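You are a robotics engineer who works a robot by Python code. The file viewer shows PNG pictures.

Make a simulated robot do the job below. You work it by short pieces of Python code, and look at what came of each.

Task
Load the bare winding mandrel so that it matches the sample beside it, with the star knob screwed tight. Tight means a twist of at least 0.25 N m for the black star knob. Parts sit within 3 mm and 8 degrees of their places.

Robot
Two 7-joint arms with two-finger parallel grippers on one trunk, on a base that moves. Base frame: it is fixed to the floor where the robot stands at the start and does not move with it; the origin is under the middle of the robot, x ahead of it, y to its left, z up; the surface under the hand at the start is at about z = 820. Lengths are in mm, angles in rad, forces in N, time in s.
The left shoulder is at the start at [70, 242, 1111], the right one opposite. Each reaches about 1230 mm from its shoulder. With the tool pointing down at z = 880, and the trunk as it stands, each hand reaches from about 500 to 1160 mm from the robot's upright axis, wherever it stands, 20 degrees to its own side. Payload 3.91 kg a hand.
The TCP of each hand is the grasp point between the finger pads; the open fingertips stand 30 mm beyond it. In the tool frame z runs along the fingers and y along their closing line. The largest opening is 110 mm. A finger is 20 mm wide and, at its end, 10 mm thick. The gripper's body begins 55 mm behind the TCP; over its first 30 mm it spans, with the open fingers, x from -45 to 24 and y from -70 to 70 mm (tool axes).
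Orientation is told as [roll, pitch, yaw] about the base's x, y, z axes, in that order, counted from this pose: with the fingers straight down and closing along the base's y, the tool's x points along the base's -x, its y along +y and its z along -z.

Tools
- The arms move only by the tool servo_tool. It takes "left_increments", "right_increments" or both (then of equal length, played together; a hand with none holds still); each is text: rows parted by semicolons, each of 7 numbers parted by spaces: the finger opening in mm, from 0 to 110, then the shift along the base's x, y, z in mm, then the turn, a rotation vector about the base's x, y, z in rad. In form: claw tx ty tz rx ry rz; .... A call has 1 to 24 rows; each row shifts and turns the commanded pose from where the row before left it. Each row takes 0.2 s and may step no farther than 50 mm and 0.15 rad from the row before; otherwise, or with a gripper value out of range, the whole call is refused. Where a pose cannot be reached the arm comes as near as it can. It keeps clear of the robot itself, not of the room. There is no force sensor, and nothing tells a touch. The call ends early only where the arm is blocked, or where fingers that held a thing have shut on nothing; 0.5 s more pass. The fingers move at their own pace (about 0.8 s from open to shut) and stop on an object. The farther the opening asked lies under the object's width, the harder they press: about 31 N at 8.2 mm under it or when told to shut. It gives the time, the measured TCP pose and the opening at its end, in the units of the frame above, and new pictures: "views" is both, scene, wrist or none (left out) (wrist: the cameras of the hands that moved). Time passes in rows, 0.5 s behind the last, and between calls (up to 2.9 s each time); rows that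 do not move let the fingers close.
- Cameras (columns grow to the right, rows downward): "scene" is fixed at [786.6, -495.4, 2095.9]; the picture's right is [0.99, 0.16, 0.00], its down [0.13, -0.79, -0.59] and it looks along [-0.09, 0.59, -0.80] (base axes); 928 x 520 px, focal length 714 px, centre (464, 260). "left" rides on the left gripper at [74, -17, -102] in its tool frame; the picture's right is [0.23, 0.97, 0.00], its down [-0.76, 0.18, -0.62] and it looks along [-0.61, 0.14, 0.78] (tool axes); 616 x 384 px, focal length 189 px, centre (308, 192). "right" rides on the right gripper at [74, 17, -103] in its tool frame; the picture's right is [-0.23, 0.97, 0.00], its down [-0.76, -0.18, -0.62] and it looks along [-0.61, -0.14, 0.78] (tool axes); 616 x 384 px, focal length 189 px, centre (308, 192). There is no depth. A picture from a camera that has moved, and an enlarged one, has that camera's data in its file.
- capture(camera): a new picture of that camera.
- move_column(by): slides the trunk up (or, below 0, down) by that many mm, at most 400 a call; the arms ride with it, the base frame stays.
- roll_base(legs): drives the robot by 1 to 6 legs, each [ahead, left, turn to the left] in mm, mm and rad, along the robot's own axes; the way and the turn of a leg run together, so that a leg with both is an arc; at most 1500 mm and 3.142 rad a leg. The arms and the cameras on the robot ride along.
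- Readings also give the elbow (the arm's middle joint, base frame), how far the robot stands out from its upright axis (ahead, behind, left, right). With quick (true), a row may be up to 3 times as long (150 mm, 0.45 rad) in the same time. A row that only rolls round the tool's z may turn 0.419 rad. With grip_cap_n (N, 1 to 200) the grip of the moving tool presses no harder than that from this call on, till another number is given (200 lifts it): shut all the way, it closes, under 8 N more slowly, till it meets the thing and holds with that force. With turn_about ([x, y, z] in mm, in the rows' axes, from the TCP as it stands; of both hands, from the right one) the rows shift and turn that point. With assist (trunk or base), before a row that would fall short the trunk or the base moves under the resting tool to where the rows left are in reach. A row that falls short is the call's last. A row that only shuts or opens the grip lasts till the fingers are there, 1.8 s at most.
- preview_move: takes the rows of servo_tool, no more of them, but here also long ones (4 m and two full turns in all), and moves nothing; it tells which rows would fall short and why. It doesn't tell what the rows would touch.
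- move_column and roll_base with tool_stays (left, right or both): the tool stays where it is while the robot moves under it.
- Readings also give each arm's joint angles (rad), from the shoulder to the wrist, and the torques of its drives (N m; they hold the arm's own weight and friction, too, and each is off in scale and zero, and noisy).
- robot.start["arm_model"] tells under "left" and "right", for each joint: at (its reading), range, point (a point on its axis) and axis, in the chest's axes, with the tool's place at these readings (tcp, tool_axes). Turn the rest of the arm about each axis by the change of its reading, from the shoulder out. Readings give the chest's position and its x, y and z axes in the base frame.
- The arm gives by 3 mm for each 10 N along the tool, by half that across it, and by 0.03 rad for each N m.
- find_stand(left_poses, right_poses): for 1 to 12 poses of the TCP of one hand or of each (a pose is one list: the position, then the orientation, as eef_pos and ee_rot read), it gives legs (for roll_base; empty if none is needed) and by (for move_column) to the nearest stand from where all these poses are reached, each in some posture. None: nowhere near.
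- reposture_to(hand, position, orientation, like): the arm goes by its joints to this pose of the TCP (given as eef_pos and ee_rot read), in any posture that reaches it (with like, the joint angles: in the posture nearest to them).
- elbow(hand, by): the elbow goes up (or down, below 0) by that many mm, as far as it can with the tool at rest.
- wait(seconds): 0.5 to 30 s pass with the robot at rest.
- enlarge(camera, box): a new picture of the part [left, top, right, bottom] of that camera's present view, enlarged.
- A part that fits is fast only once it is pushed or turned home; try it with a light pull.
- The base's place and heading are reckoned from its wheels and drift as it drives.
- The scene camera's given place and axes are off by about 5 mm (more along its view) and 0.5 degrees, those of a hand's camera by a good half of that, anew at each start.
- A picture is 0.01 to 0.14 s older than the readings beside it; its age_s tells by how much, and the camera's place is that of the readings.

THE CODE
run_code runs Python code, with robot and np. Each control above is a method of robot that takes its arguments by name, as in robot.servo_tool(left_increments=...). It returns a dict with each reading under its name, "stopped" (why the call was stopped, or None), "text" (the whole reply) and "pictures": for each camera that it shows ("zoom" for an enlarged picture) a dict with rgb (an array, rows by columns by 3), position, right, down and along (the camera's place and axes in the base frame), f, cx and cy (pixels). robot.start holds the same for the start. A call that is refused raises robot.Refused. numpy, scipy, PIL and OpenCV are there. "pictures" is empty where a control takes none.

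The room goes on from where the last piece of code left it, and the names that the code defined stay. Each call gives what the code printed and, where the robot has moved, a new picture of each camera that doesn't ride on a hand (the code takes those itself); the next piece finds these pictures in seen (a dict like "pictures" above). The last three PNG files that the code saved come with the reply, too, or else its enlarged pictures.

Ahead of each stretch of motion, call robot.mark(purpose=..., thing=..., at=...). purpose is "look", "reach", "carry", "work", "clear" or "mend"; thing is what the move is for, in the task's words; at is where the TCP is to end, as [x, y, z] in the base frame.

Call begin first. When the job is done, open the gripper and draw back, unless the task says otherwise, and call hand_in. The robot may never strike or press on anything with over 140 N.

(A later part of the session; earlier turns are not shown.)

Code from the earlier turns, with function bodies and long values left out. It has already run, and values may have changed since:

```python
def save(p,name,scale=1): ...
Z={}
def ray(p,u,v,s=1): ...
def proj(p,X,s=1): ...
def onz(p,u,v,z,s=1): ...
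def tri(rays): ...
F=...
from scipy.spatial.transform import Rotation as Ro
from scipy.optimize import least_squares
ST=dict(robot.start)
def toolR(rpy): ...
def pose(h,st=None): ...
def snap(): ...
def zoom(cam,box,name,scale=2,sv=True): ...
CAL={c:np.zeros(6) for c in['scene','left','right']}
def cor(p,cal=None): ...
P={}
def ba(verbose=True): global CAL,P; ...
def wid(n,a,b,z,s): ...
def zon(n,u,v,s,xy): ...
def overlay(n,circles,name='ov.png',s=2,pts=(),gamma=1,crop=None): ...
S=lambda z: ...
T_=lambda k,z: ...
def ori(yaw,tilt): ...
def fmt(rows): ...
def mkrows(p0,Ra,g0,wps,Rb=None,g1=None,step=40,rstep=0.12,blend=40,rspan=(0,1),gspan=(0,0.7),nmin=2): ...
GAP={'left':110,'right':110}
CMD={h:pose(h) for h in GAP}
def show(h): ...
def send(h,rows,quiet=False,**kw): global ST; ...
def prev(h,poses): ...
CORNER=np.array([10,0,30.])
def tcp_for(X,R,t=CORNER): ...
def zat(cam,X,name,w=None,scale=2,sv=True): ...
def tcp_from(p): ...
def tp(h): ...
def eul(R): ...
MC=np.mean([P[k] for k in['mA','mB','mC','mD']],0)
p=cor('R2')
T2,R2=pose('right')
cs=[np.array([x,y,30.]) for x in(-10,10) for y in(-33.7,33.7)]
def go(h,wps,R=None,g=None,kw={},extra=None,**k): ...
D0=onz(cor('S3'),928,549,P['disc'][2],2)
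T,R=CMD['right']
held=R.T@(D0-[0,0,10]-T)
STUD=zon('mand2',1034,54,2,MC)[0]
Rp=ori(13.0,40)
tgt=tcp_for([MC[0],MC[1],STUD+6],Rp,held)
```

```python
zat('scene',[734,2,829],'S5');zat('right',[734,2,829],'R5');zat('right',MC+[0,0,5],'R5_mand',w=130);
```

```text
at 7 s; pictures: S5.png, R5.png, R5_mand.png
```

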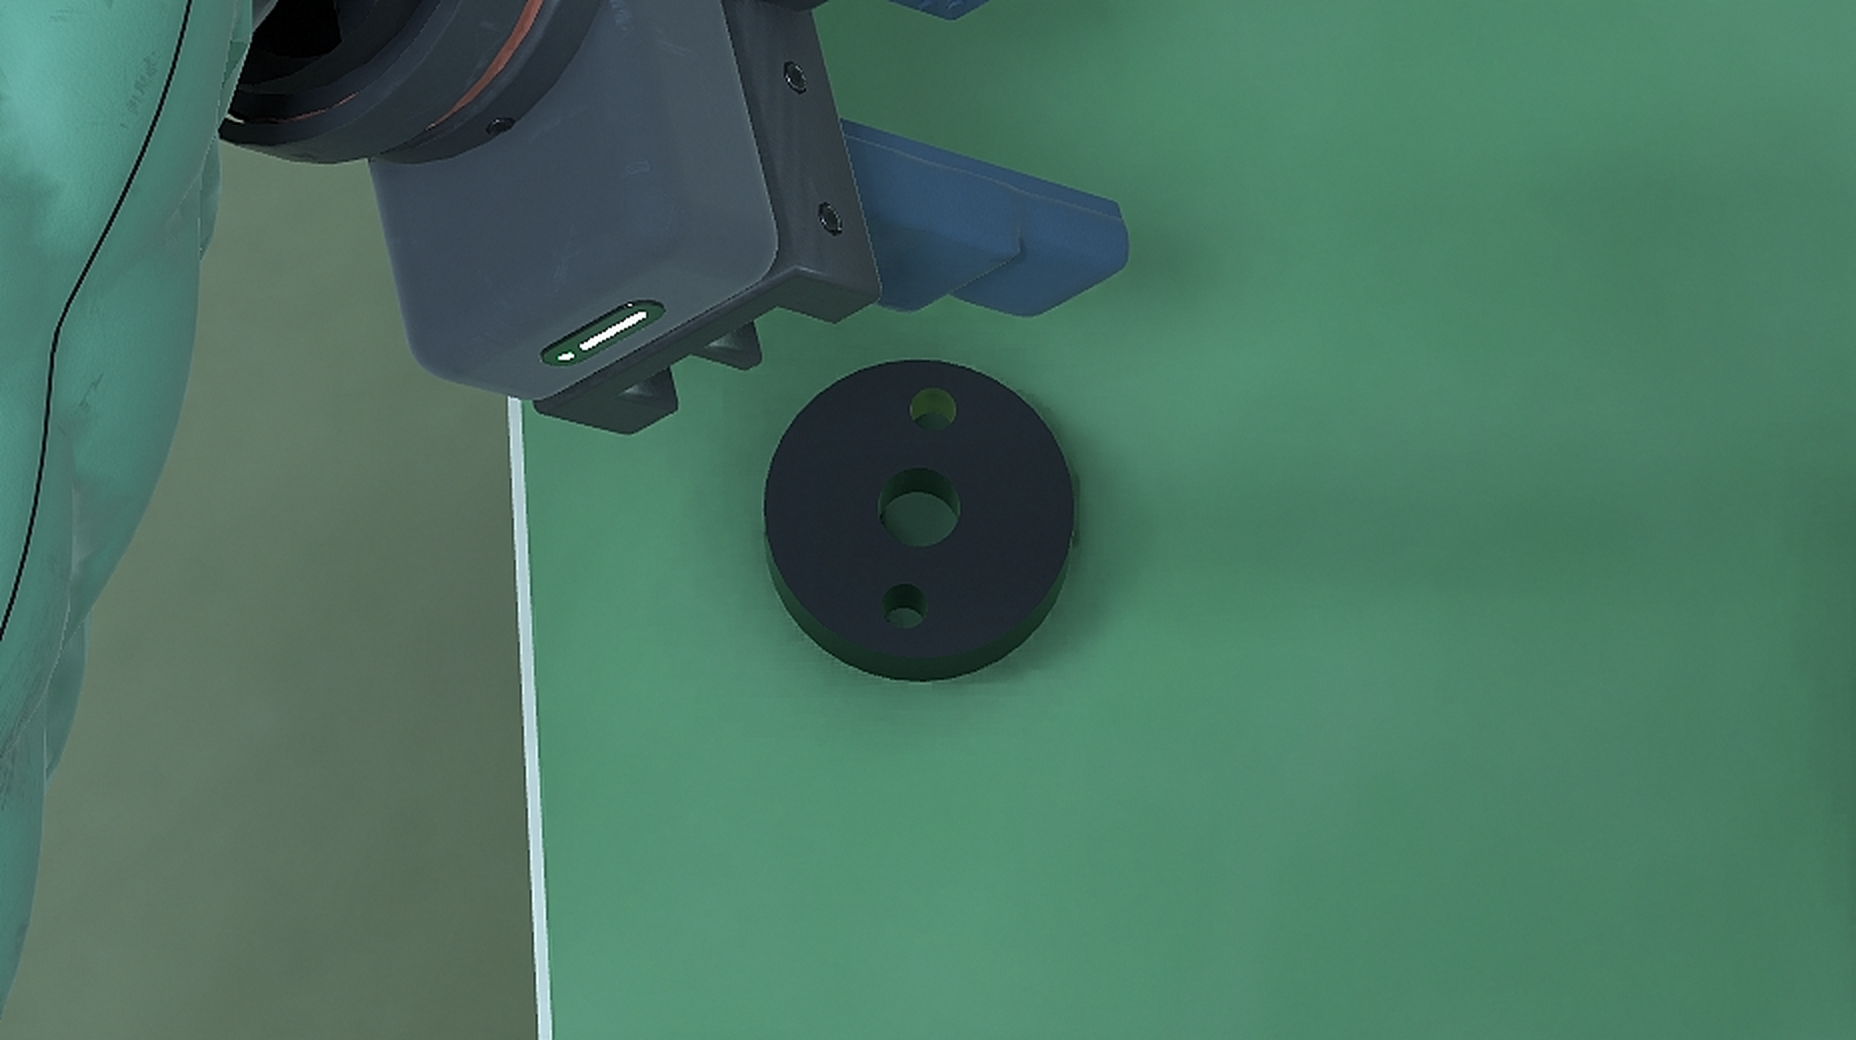

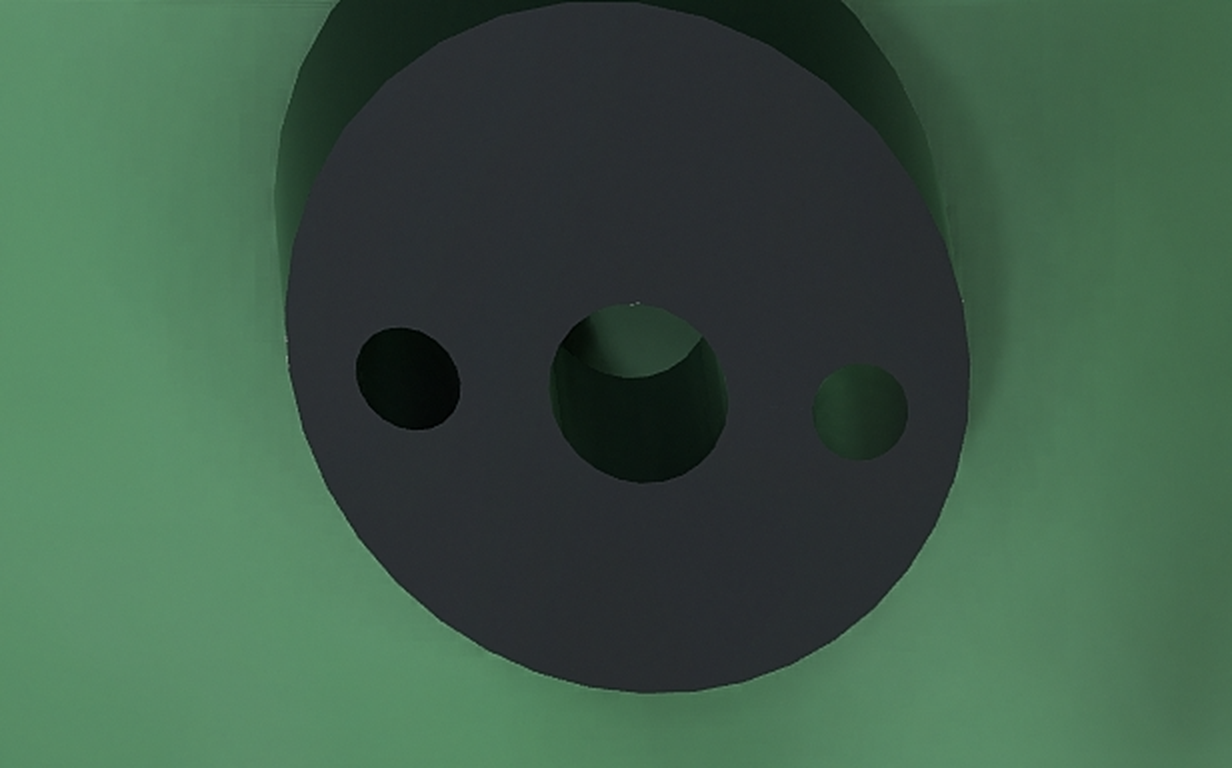

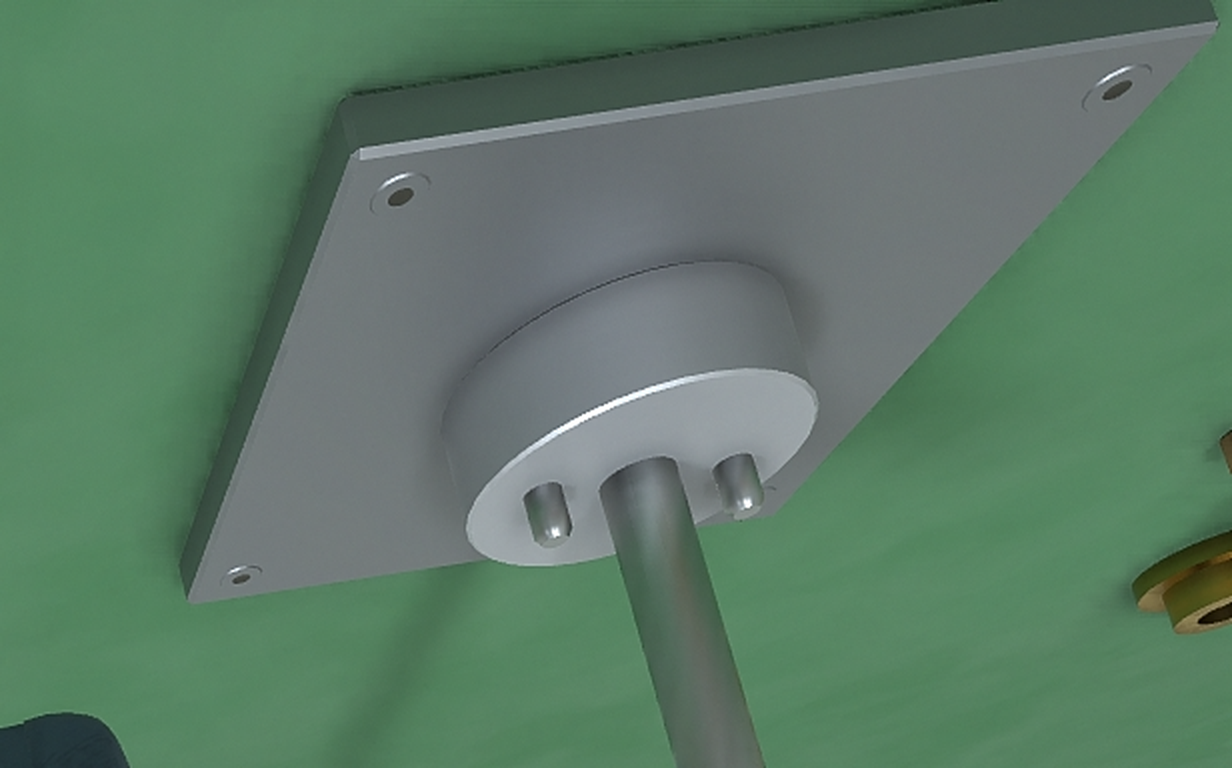

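```python
def orth(M): U,_,V=np.linalg.svd(M); return U@V
NOM={'right':(np.array([73.8,17.2,-102.5]),orth(np.array([[-.2265,.974,0],[-.7625,-.1773,-.6222],[-.6061,-.141,.7828]]).T)),
     'left':(np.array([73.8,-17.2,-102.5]),orth(np.array([[.2265,.974,0],[-.7625,.1773,-.6222],[-.6061,.141,.7828]]).T))}
HE=dict(NOM)
STA={}   # (hand,clock)-> fitted (T,R)
def skey(n,h=None): p=Z[n] if isinstance(n,str) else n; return (h or p['cam'],p['st']['clock'])
def getM(p):
    if 'M' not in p: p['M']=orth(np.stack([p['right'],p['down'],p['along']],1))
    return p['M']
def tcp_from(p):
    t,M=NOM[p['cam']]; R=getM(p)@M.T; return p['position']-R@t,R
def smeas(key):
    h,c=key; ps=[p for n,p in Z.items() if p['st']['clock']==c]
    m=[pose(h,ps[0]['st'])]+[tcp_from(p) for p in ps if p['cam']==h][:1]
    return m
def smean(key):
    m=smeas(key); return np.mean([a for a,b in m],0),orth(sum(b for a,b in m))
def cor(p,cal=None,sta=None):
    if isinstance(p,str): p=Z[p]
    c=(cal or CAL)[p['cam']]; sta=sta or STA
    if p['cam']=='scene': pos,M=p['position'],getM(p)
    else:
        k=skey(p); T,R=sta[k] if k in sta else smean(k); t,Mn=NOM[p['cam']]; pos,M=T+R@t,R@Mn
    M2=M@Ro.from_rotvec(c[3:]).as_matrix()
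    return dict(p,position=pos+M@c[:3],right=M2[:,0],down=M2[:,1],along=M2[:,2])
# tool-fixed points: name -> (prior, sigma); finger points have y = sign*(gap/2+y)
TPRI={'pad':([9.7,0.5,29.7],[.3,.3,.3]),'s1':([-24,35,-62],[2,8,4]),'s2':([-24,22,-62],[2,8,4])}
TP={k:np.array(v[0],float) for k,v in TPRI.items()}
def tpt(name,sx,sy,gap,tpd=None):
    t=(tpd or TP)[name]; return np.array([sx*t[0],sy*(t[1]+(gap/2 if name=='pad' else 0)),t[2]])
TO=[('R1_fing',911,165,2,'right','pad',1,1),('R1_fing',220,320,2,'right','pad',1,-1),('R1_fing',290,470,2,'right','pad',-1,-1),
('S1_disc',945,259,2,'right','pad',-1,1),('S1_disc',848,319,2,'right','pad',1,1),('S1_disc',1079,670,2,'right','pad',-1,-1),
('R2',911,247,2,'right','pad',1,1),('R2',220,401,2,'right','pad',1,-1),('R4',751,284,2,'right','pad',1,1),('R4',365,370,2,'right','pad',1,-1),('R4',426,528,2,'right','pad',-1,-1),
('S2',1912,622,4,'right','pad',-1,1),('S2',2178,1440,4,'right','pad',-1,-1),
('S5',953,21,2,'right','pad',1,1),('S5',1119,203,2,'right','pad',-1,-1),('Lgrip',1233,516,2,'left','pad',-1,1),
('S1_disc',600,46,2,'right','s1',1,1),('S1_disc',779,629,2,'right','s1',1,-1),('S1_disc',737,494,2,'right','s2',1,-1),
('S2',1590,1385,4,'right','s1',1,-1),('S2',1509,1114,4,'right','s2',1,-1),('S5',830,218,2,'right','s1',1,-1),('S5',795,77,2,'right','s2',1,-1),
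('Lgrip',1154,438,2,'left','s1',1,-1),('Lgrip',1180,364,2,'left','s2',1,-1)]
F['disc']+=[('R2',578.5,402,2)];F['dh1']+=[('R2',747,366.5,2)];F['dh2']+=[('R2',416.5,437,2)]
F['discB']=[('S5',919,507,2),('R5',639,395,2)];F['dh1B']=[('S5',933,409.5,2),('R5',860.5,412.5,2)];F['dh2B']=[('S5',905,606,2),('R5',408.5,379,2)]
F['mB']+=[('R5_mand',400,197,2)];F['mA']+=[('R5_mand',1117,90,2)];F['mC']+=[('R5_mand',241,578.5,2),('R4',972,149,2)]
F['mpin']+=[('R5_mand',554,541,2)];F['mpin2']=[('R5_mand',746,512,2),('R1_mand',742,471,2)]
F['shole']+=[('R4',452,224,2)];F['shole2']+=[('R4',490,392.5,2)];F['shole3']+=[('R4',137,447,2)]
F['red']+=[('R4w',917.5,63.5,2)]
LEVEL=[['mA','mB','mC','mD','shole','shole2','shole3'],['disc','dh1','dh2','discB','dh1B','dh2B'],['mpin','mpin2']]
def ba(verbose=True):
    global CAL,P,STA,TP
    names=list(F); keys=sorted({skey(o[0]) for v in F.values() for o in v if Z[o[0]]['cam']!='scene'}|{skey(o[0],o[4]) for o in TO})
    base={k:smean(k) for k in keys}; ms={k:smeas(k) for k in keys}; tn=list(TP)
    x0=[CAL[c] for c in['scene','left','right']]
    for k in names:
        if k in P: x0.append(P[k]); continue
        rs=[ray(cor(n),a,b,s) for n,a,b,s in F[k]]
        x0.append(tri(rs)[0] if len({tuple(np.round(o)) for o,d in rs})>1 else rs[0][0]+rs[0][1]*(830-rs[0][0][2])/rs[0][1][2])
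    x0+=[TP[k] for k in tn]+[np.zeros(6*len(keys))]; x0=np.concatenate(x0); i1=18+3*len(names); i2=i1+3*len(tn)
    def un(x):
        return (dict(scene=x[:6],left=x[6:12],right=x[12:18]),{k:x[18+3*i:21+3*i] for i,k in enumerate(names)},{k:x[i1+3*i:i1+3*i+3] for i,k in enumerate(tn)},
          {k:(base[k][0]+x[i2+6*i:i2+6*i+3],Ro.from_rotvec(x[i2+6*i+3:i2+6*i+6]).as_matrix()@base[k][1]) for i,k in enumerate(keys)})
    def res(x,lab=None):
        cal,PP,tpd,sta=un(x); r=[]; C={}
        def cc(n):
            if n not in C: C[n]=cor(n,cal,sta)
            return C[n]
        def ob(X,n,a,b,s,k,mn):
            o,d=ray(cc(n),a,b,s); v=X-o; e=v-d*(v@d); sg=np.hypot(mn,1.0*np.linalg.norm(v)/(C[n]['f']*s)); r.append(e/sg)
            if lab is not None: lab.append((np.linalg.norm(e),k,n))
        for k in names:
            for n,a,b,s in F[k]: ob(PP[k],n,a,b,s,k,0.12)
        for n,a,b,s,h,t,sx,sy in TO:
            T,R=sta[skey(n,h)]; ob(T+R@tpt(t,sx,sy,Z[n]['st'][h+'_finger_gap'],tpd),n,a,b,s,t,0.25)
        for L in LEVEL:
            z=np.array([PP[k][2] for k in L]); r.append((z-z.mean())/0.05)
        for k in tn: r.append((tpd[k]-TPRI[k][0])/np.array(TPRI[k][1]))
        for k in keys:
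            for T,R in ms[k]: r+=[(sta[k][0]-T)/0.9,Ro.from_matrix(sta[k][1]@R.T).as_rotvec()/0.002]
        r.append(cal['scene']/np.array([4,4,8,.007,.007,.007]))
        for c in['left','right']: r.append(cal[c]/np.array([2,2,3,.005,.005,.005]))
        return np.concatenate(r)
    s=least_squares(res,x0,x_scale='jac',max_nfev=8); CAL,P,TP,sta=un(s.x); STA.update(sta); lab=[];res(s.x,lab)
    for c in CAL: print(c,CAL[c][:3],np.degrees(CAL[c][3:]))
    if verbose:
        print({k:P[k] for k in names}); print(TP)
    for k in keys: print(k,sta[k][0],eul(sta[k][1]),[m[0]-sta[k][0] for m in ms[k]])
    print([(float(round(a,2)),b,c) for a,b,c in sorted(lab)[::-1][:8]],np.mean([l[0] for l in lab]))
ba()
T,R=STA[skey('R2')]; print('corner',T+R@CORNER,'disc top',P['disc'])
overlay('R2',[(P['disc'],24),(P['disc']-[0,0,10],24),(P['disc'],6.25)],pts=[T+R@[10,33.2,30],T+R@[10,-33.2,30]],gamma=0.7)
```

```text
scene [-0.72 -0.67 -4.66] [ 0.01  0.   -0.31]
left [ 1.7   0.61 -2.06] [ 0.04 -0.12 -0.03]
right [ 1.87 -1.28 -3.1 ] [-0.14 -0.01  0.49]
{'brown': array([833.02, 394.25, 910.26]), 'white': array([819.47, 452.62, 900.55]), 'grey': array([805.83, 511.48, 887.07]), 'short': array([792.35, 569.63, 868.57]), 'blue': array([846.72, 689.85, 832.61]), 'brass': array([911.43, 433.28, 834.36]), 'knob': array([723.25, 332.55, 841.31]), 'sknob': array([ 974.2 ,    5.92, 1044.43]), 'spin': array([970.81,  21.82, 859.34]), 'shole': array([913.01,  44.47, 830.41]), 'spin2': array([977.75,  -9.31, 859.98]), 'shole2': array([1012.35,   67.36,  830.41]), 'shole3': array([1035.4 ,  -31.86,  830.41]), 'mA': array([766.17, 236.07, 830.42]), 'mB': array([789.22, 136.71, 830.41]), 'mC': array([888.56, 159.82, 830.42]), 'mD': array([865.43, 259.2 , 830.42]), 'red': array([702.43, 174.75, 840.02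]), 'disc': array([726.34,   1.54, 829.92]), 'dh1': array([719.46,  16.03, 829.93]), 'dh2': array([733.25, -12.87, 829.93]), 'mpin': array([830.82, 181.98, 859.13]), 'discB': array([731.34,   4.37, 829.93]), 'dh1B': array([731.14,  20.35, 829.93]), 'dh2B': array([731.63, -11.58, 829.93]), 'mpin2': array([823.85, 213.32, 859.13])}
{'pad': array([ 9.7 ,  0.79, 29.75]), 's1': array([-23.17,  45.91, -63.86]), 's2': array([-23.15,  25.22, -63.8 ])}
('left', 0.0) [ 484.18  576.1  1249.83] [-0.04  0.05 -0.  ] [array([-1.08,  0.5 ,  0.07]), array([ 0.64, -0.38,  0.47])]
('right', 0.0) [ 640.29   43.21 1215.25] [-0.06 -0.01  0.01] [array([ 0.01, -0.21, -0.45]), array([ 0.33,  0.26, -0.33])]
('right', 3.1) [713.64  -3.59 888.94] [ -0.28 -40.01  25.98] [array([ 0.16,  0.49, -0.04]), array([-1.01,  0.13, -1.05])]
('right', 4.3) [716.38  -4.65 850.94] [  0.32 -40.05  25.57] [array([-0.48, -0.55, -0.04]), array([ 0.71,  0.61, -0.34])]
('right', 7.1) [725.93  14.61 965.1 ] [  0.23 -39.7   22.22] [array([ 1.67, -0.91,  0.8 ]), array([-0.99,  0.05,  0.97])]
[(0.5, 'white', 'rack'), (0.48, 'pad', 'S1_disc'), (0.48, 'brown', 'rack'), (0.44, 'grey', 'rack'), (0.39, 'short', 'rack'), (0.38, 'red', 'R4w'), (0.37, 'blue', 'rack'), (0.37, 'spin', 'L_sample')] 0.1199008973228216
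corner [726.81   0.53 821.54] disc top [726.34   1.54 829.92]
at 7 s; pictures: ov.png
```

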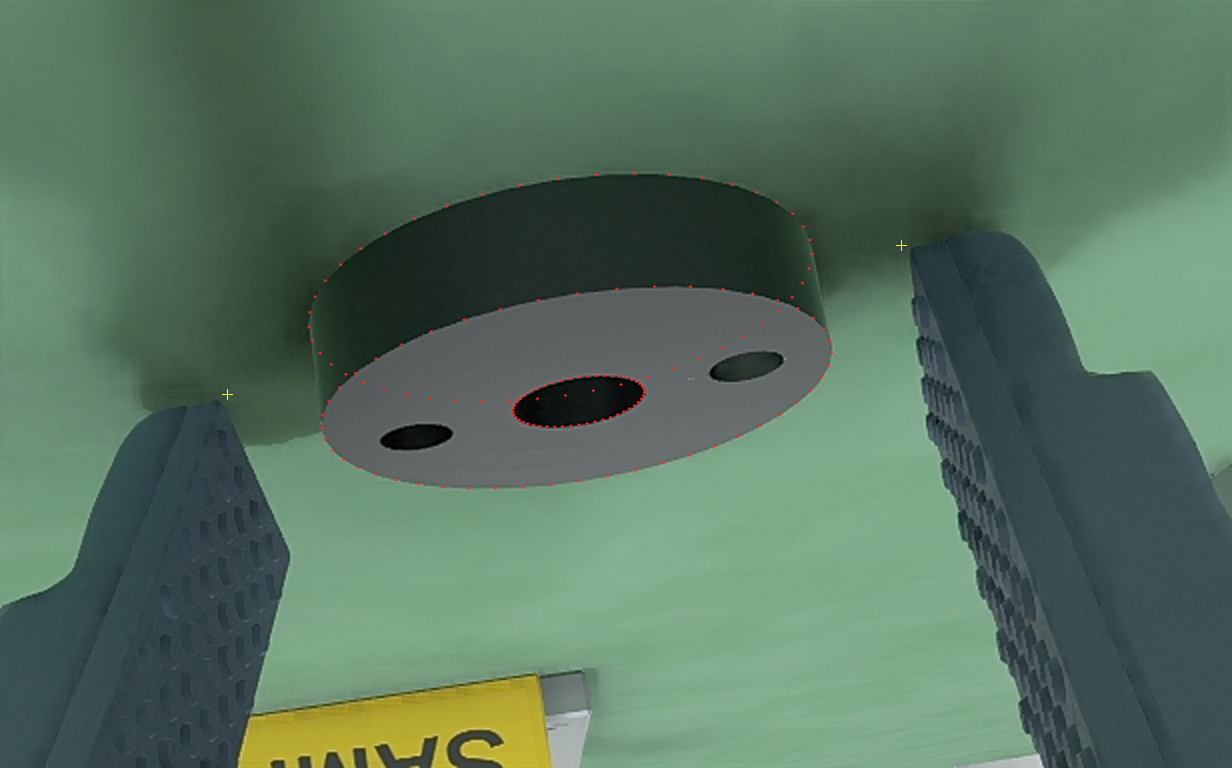

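```python
CMD['right']=STA[('right',7.1)]
def send(h,rows,quiet=False,**kw):
    global ST
    rows=np.array(rows,float)
    for i in range(0,len(rows),24):
        rr=rows[i:i+24]
        r=robot.servo_tool(**{h+'_increments':fmt(rr)},**kw); ST={**ST,**r}
        T,R=CMD[h]
        for x in rr: T=T+x[1:4]; R=Ro.from_rotvec(x[4:]).as_matrix()@R
        CMD[h]=(T,R); GAP[h]=rr[-1][0]
        if r['stopped']: print(r['text']); CMD[h]=pose(h); break
    if not quiet: show(h)
    return r
Rg=ori(33,38); fw=np.array([np.cos(np.radians(33)),np.sin(np.radians(33)),0])
c=np.array([P['discB'][0],P['discB'][1],821.8])-1.2*fw
tg=tcp_for(c,Rg)
robot.mark(purpose='mend',thing='black drive disc',at=(tg-[0,0,1.5]).tolist())
go('right',[tg+[0,0,45],tg],Rg,64,step=22,gspan=(0,0),rspan=(0,0.7))
zoom('right',[235,115,385,208],'R6');zat('scene',P['discB']+[0,0,10],'S6');zat('right',MC+[0,0,5],'R6_mand',w=150);
```

```text
t 8.9 right [719.6, -1.0, 851.2] [ -0.17 -37.93  33.06] gap 63.9 stopped None
  q [1.401, 0.684, -1.595, 2.103, -2.3, 1.112, -2.15] tau [52.81, 1.03, 19.01, -0.49, -0.35, -0.61, -0.25] elbow [506.4, -556.0, 1036.3] chest [6.6, 2.6, 1110.8]
  meas-cmd [-1.85  1.06 -0.4 ] [-0.15 -0.02 -0.05]
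  cam-cmd  [-1.69  0.56  0.49] [-0.05 -0.09 -0.04]
at 9 s; pictures: scene, R6.png, S6.png, R6_mand.png
```

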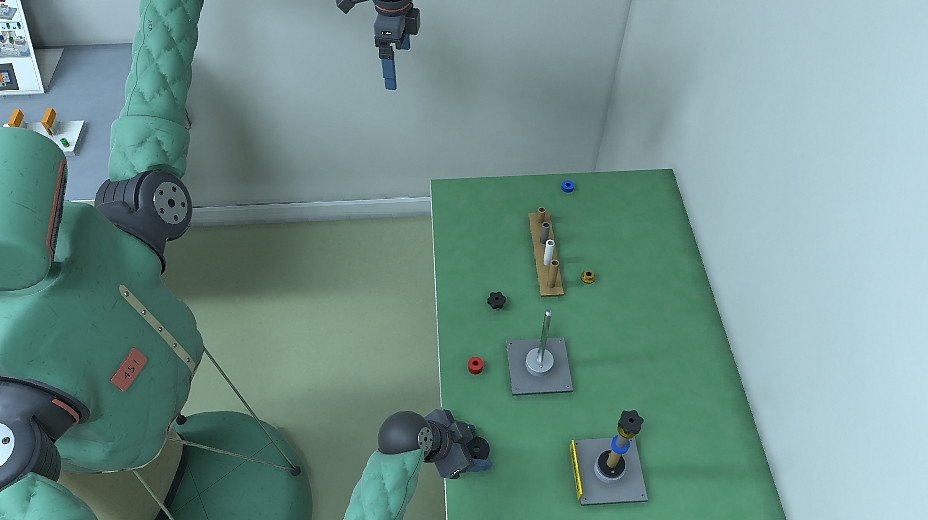

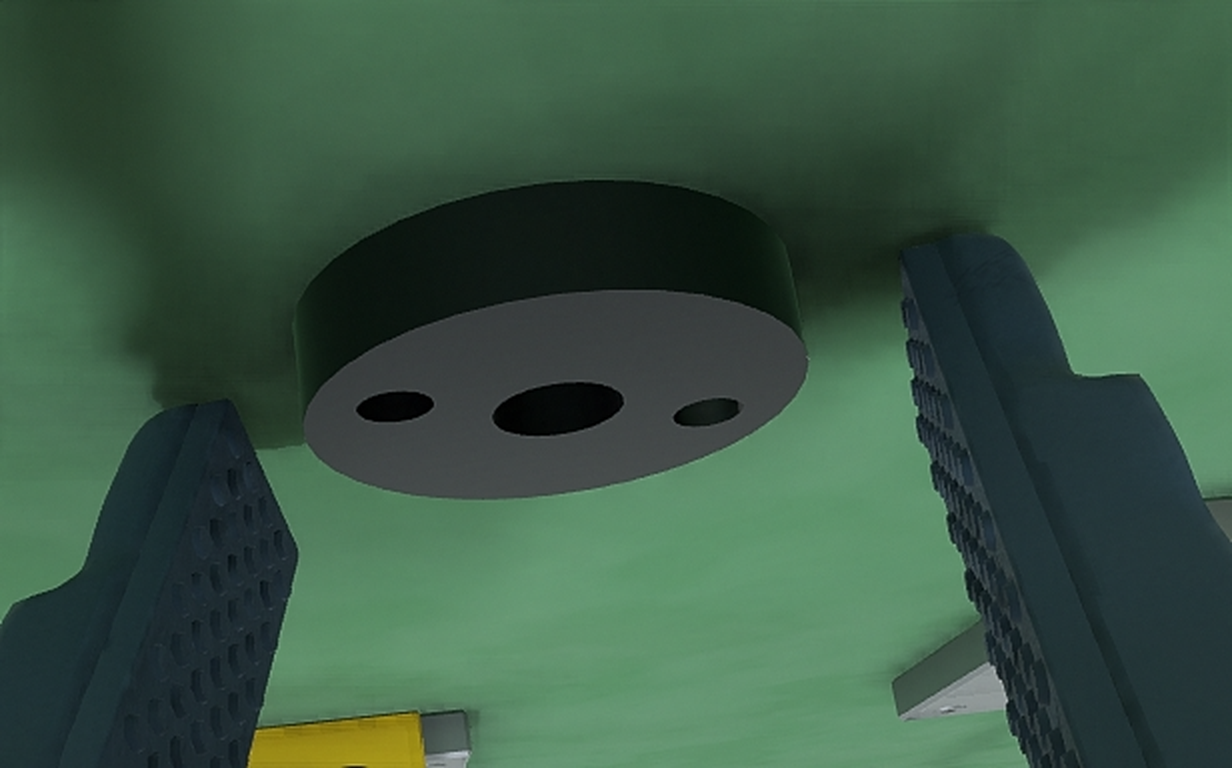

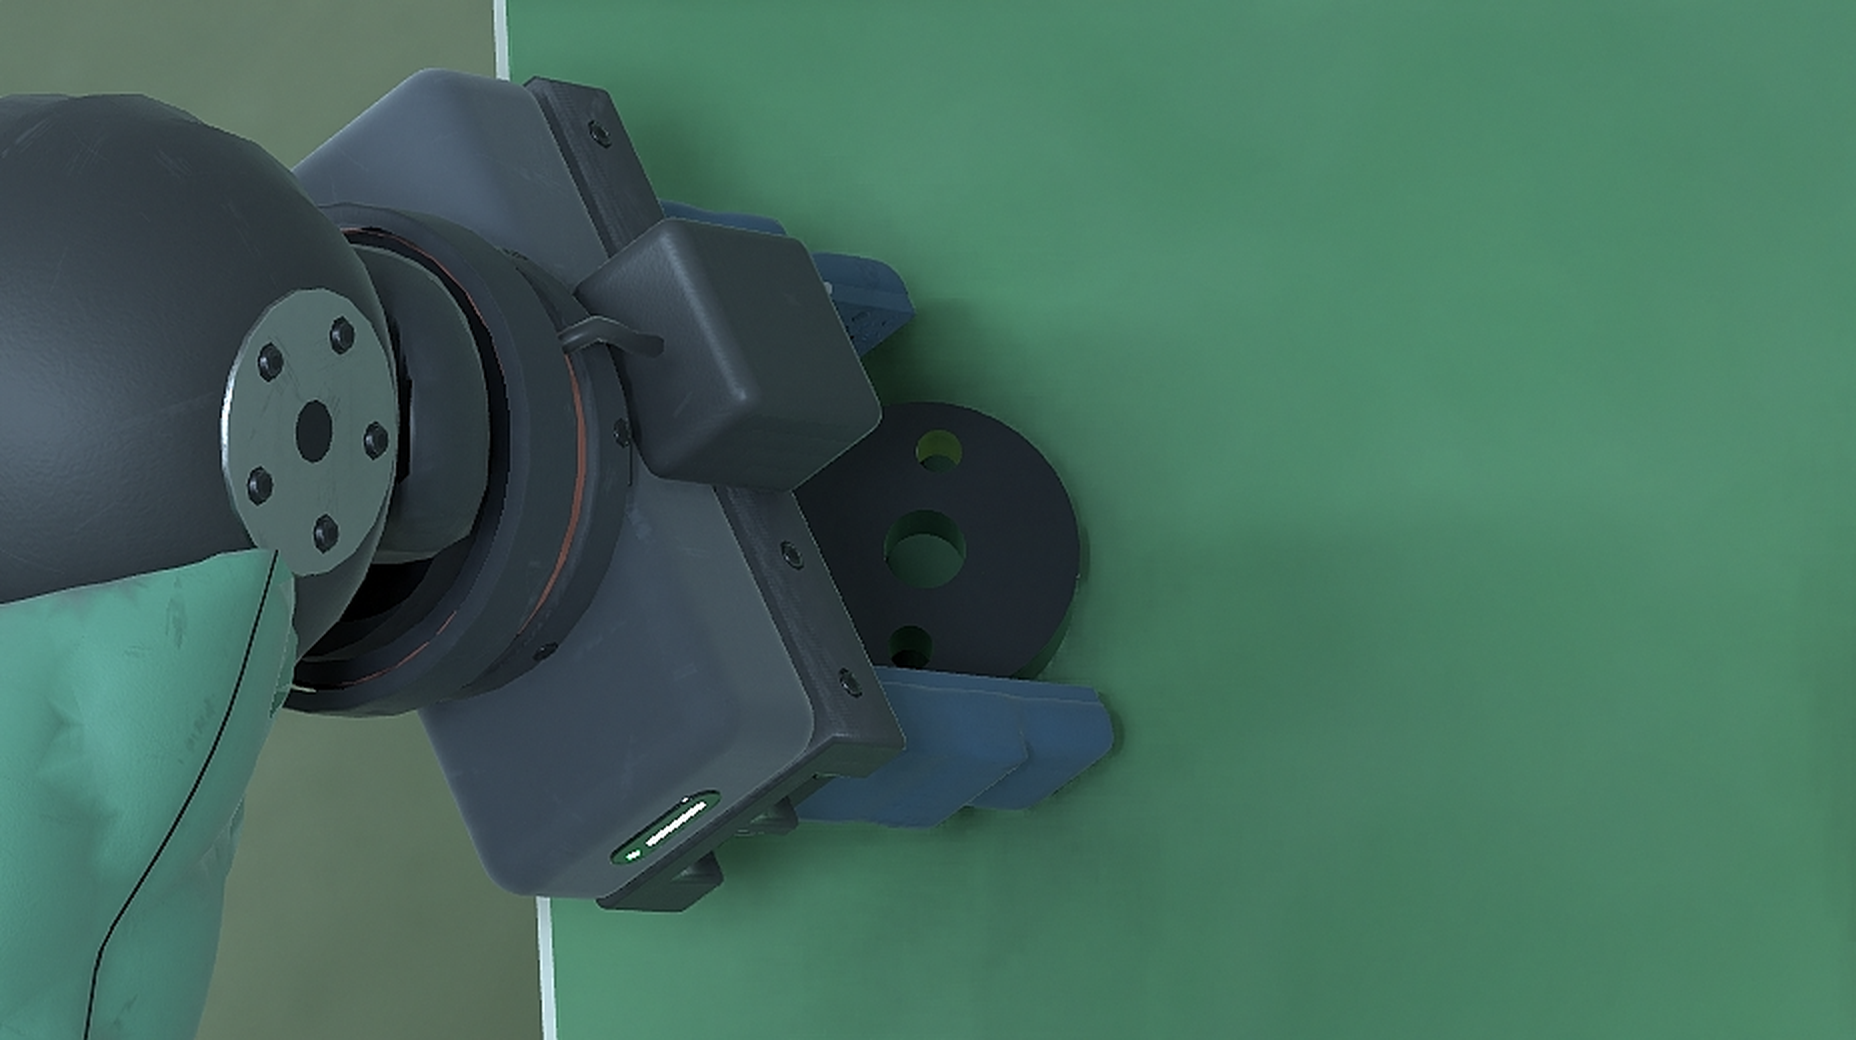

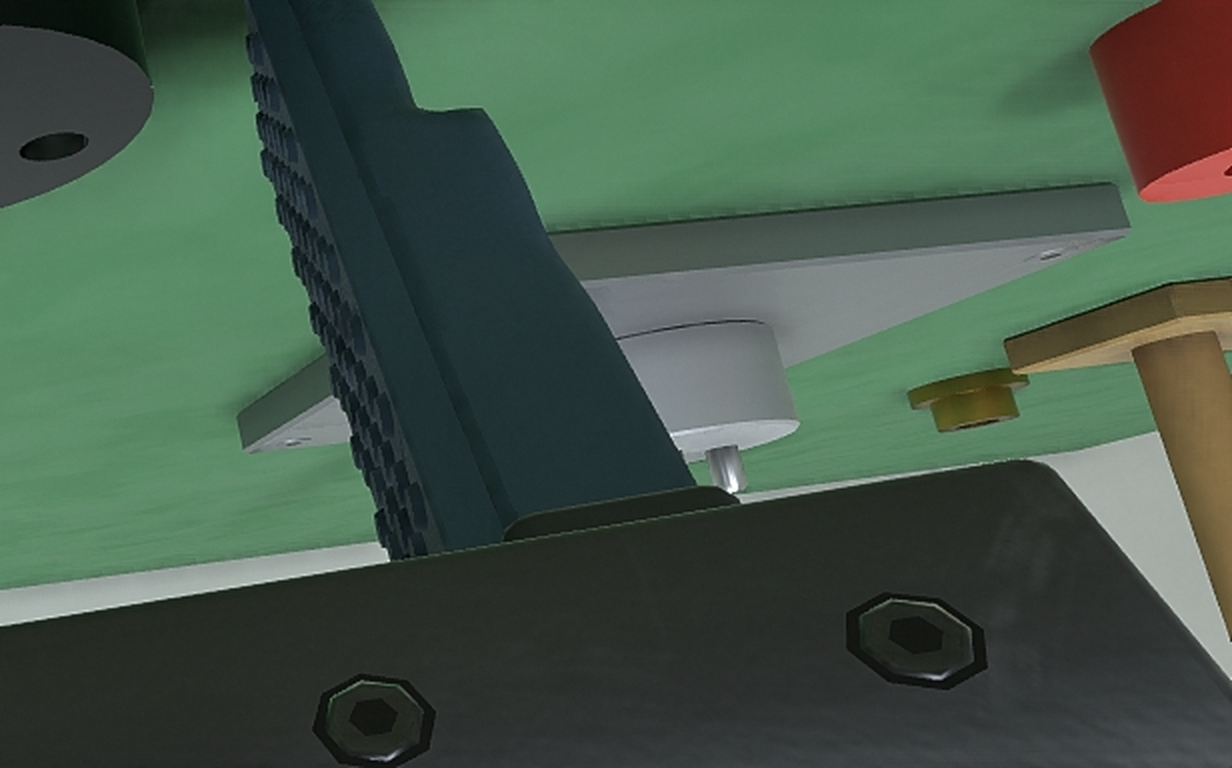

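```python
F['discB']+=[('R6',558.5,409,2)];F['dh1B']+=[('R6',708.5,412,2)];F['dh2B']+=[('R6',395,406.5,2)]
F['mA']+=[('R6_mand',1050,256,2)];F['mC']+=[('R6_mand',292.5,442.5,2)];F['brass']+=[('R6_mand',978,424,2)]
TO+=[('S6',599,133,2,'right','s1',1,1),('S6',850,683,2,'right','s1',1,-1),('S6',792,554,2,'right','s2',1,-1),('S6',915,310,2,'right','pad',-1,1),('S6',1097,688,2,'right','pad',-1,-1),
('R6_mand',916,635,2,'right','s1',-1,1),('R6_mand',374,717,2,'right','s2',-1,1)]
ba(False)
T,R=STA[skey('R6')]; print('corner',T+R@CORNER,'disc top',P['discB'],'want',c)
```

```text
scene [-0.94 -0.94 -4.62] [ 0.    0.01 -0.29]
left [ 1.78  0.58 -2.04] [ 0.04 -0.14 -0.02]
right [ 1.89 -1.32 -3.2 ] [-0.15 -0.03  0.48]
('left', 0.0) [ 484.25  576.1  1249.77] [-0.03  0.06 -0.  ] [array([-1.15,  0.5 ,  0.13]), array([ 0.57, -0.37,  0.52])]
('right', 0.0) [ 640.19   43.25 1215.23] [-0.05  0.   -0.01] [array([ 0.11, -0.25, -0.43]), array([ 0.42,  0.22, -0.31])]
('right', 3.1) [713.48  -3.6  888.96] [ -0.27 -40.    25.97] [array([ 0.32,  0.5 , -0.06]), array([-0.85,  0.14, -1.07])]
('right', 4.3) [716.18  -4.67 850.97] [  0.32 -40.04  25.57] [array([-0.28, -0.53, -0.07]), array([ 0.91,  0.64, -0.37])]
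('right', 7.1) [725.78  14.65 965.08] [  0.24 -39.7   22.19] [array([ 1.82, -0.95,  0.82]), array([-0.84,  0.01,  0.99])]
('right', 8.9) [720.22  -1.29 851.68] [ -0.2  -38.01  33.13] [array([-0.62,  0.29, -0.48]), array([-0.46, -0.21,  0.4 ])]
[(0.68, 'pad', 'S6'), (0.66, 'pad', 'S6'), (0.51, 'pad', 'S1_disc'), (0.5, 'white', 'rack'), (0.48, 'brown', 'rack'), (0.44, 'grey', 'rack'), (0.41, 'pad', 'R1_fing'), (0.38, 'short', 'rack')] 0.12769035691135652
corner [729.15   4.41 821.89] disc top [731.08   4.37 829.95] want [730.33   3.71 821.8 ]
at 9 s; pictures: none, as the robot has not moved
```

```python
CMD['right']=STA[skey('R6')]
rv=Ro.from_matrix(ori(33.1,38)@CMD['right'][1].T).as_rotvec()
send('right',[[56,0.9,-0.7,-1.6,*rv],[0,0,0,0,0,0,0]],grip_cap_n=15)
zoom('right',[235,115,385,208],'R7')
send('right',[[0,0,0,2,0,0,0],[0,0,0,4,0,0,0],[0,0,0,4,0,0,0],[0,0,0,2,0,0,0]])
zoom('right',[235,115,385,208],'R8');
```

```text
t 10.2 right [721.8, -1.8, 849.5] [  0.11 -37.87  32.95] gap 47.4 stopped None
  q [1.398, 0.686, -1.595, 2.098, -2.297, 1.103, -2.155] tau [50.44, 2.98, 18.1, -0.91, -0.36, -0.31, -0.25] elbow [505.5, -556.6, 1035.4] chest [6.4, 2.8, 1110.8]
  meas-cmd [ 0.68  0.19 -0.58] [ 0.01  0.16 -0.08]
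t 11.4 right [723.2, -2.8, 861.7] [  0.11 -37.76  33.  ] gap 47.5 stopped None
  q [1.414, 0.686, -1.587, 2.1, -2.276, 1.114, -2.161] tau [53.25, 0.86, 19.69, -1.06, -0.34, -0.79, -0.29] elbow [507.2, -556.8, 1040.7] chest [6.7, 2.7, 1110.8]
  meas-cmd [ 2.08 -0.81 -0.38] [-0.06  0.25 -0.03]
at 11 s; pictures: scene, R7.png, R8.png
```

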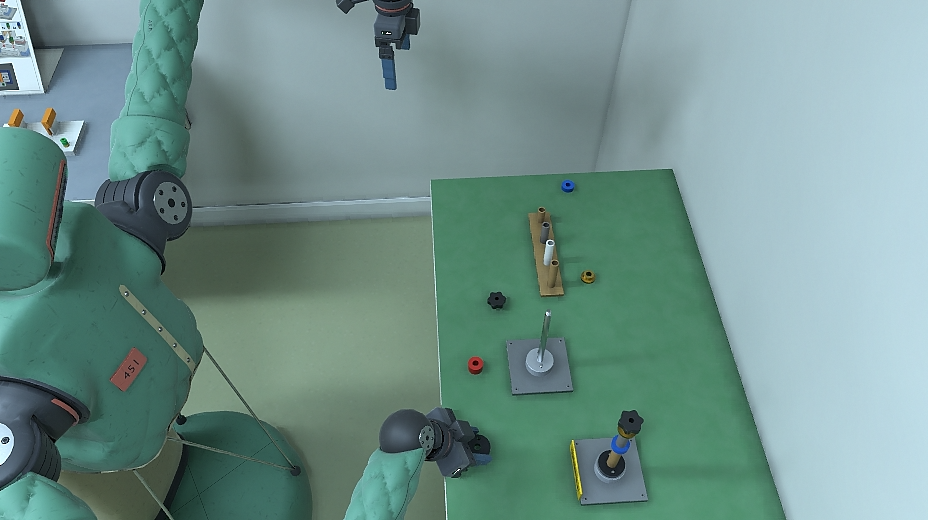

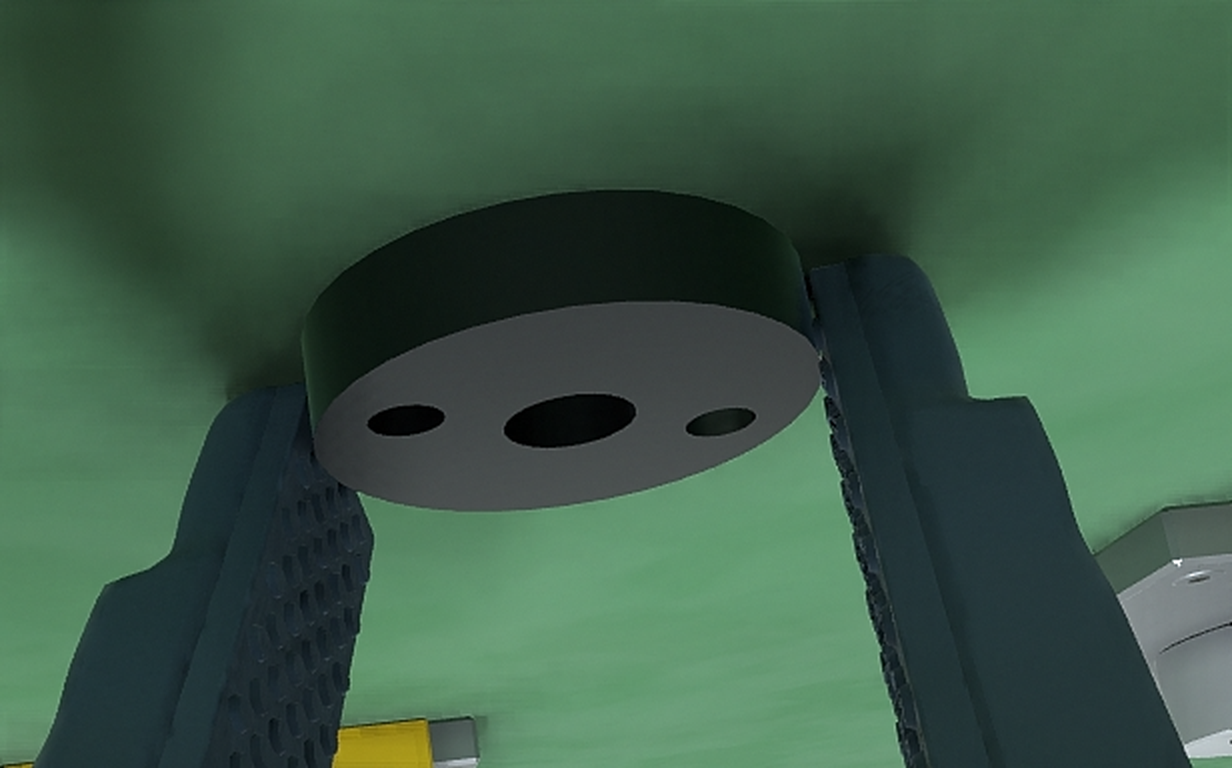

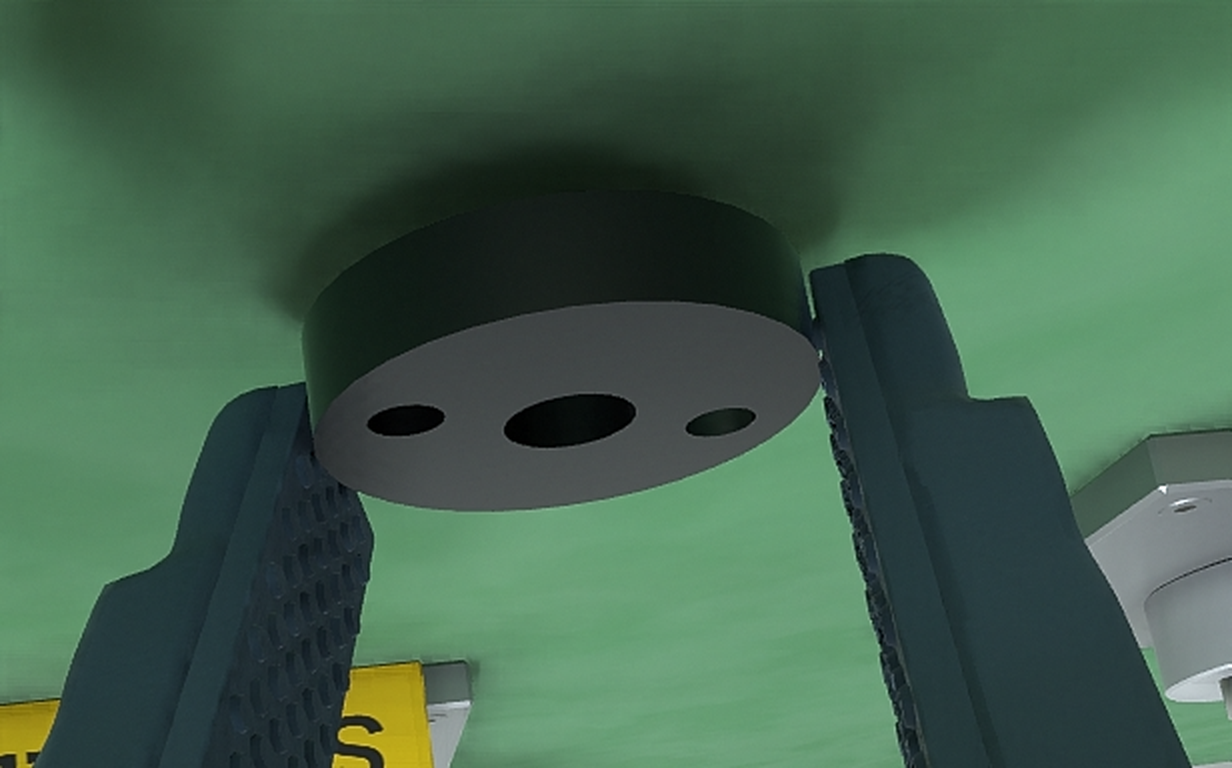

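```python
def toolcam(n):
    """the picture's camera in tool coordinates"""
    p=Z[n]; return cor(p,None,{skey(p):(np.zeros(3),np.eye(3))})
Rgr=ori(33.1,38); up_t=Rgr.T@[0,0,1]
def disc_in_tool(n,uvs):
    p=toolcam(n)
    def f(x):
        a=x[3]; e=Rgr.T@np.array([-np.sin(a),np.cos(a),0])*16
        return (proj(p,np.array([x[:3],x[:3]+e,x[:3]-e]),2)-np.array(uvs)).ravel()
    s=least_squares(f,[3,0,23,0.]); return s.x[:3],np.degrees(s.x[3]),s.fun
dt,da,rs=disc_in_tool('R8',[(570,421),(720.5,421.5),(405.5,420)]); print(dt,da,rs)
MC=np.mean([P[k] for k in['mA','mB','mC','mD']],0); STUD=zon('mand2',1034,54,2,MC)[0]; FL=zon('mand2',927.5,644,2,MC)[0]; print(MC,STUD,FL)
ang=lambda d:np.degrees(np.arctan2(-d[0],d[1]))
print('holes',ang(P['dh1B']-P['dh2B']),'pins',ang(P['mpin2']-P['mpin']),'plate',ang(P['mA']-P['mB']))
held=dt-10*up_t
Rp=ori(33.1+12.8-0.9,38)
tgt=tcp_for([MC[0],MC[1],STUD+5],Rp,held); T=CMD['right'][0]
robot.mark(purpose='carry',thing='black drive disc onto the mandrel',at=tcp_for([MC[0],MC[1],FL],Rp,held).tolist())
go('right',[tgt+[-45,-100,-70],tgt+[-20,-45,18],tgt+[0,0,18],tgt],Rp,step=26,rspan=(0.1,0.9))
zoom('right',[235,115,385,208],'R9');zat('scene',[MC[0],MC[1],STUD-20],'S9');zoom('right',None,'R9w');
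```

```text
[ 3.   -0.15 23.33] 1.8412974379626028 [-0.36 -0.14  0.19  0.12  0.17  0.02]
[827.19 197.85 830.43] 1030.56 849.36
holes 0.8926605349304414 pins 12.538152873817603 plate 13.037200812453891
t 15.0 right [818.8, 189.2, 1066.9] [  0.11 -37.93  44.92] gap 47.5 stopped None
  q [1.639, 0.316, -1.449, 1.679, -1.878, 1.15, -2.498] tau [63.36, -2.32, 21.54, -2.94, -0.44, -0.96, -0.26] elbow [596.4, -377.9, 1152.5] chest [7.7, 4.1, 1112.7]
  meas-cmd [ 0.2  -0.27  1.1 ] [ 0.01  0.11 -0.01]
  cam-cmd  [1.23 0.57 1.79] [0.19 0.08 0.03]
at 15 s; pictures: scene, R9.png, S9.png, R9w.png
```

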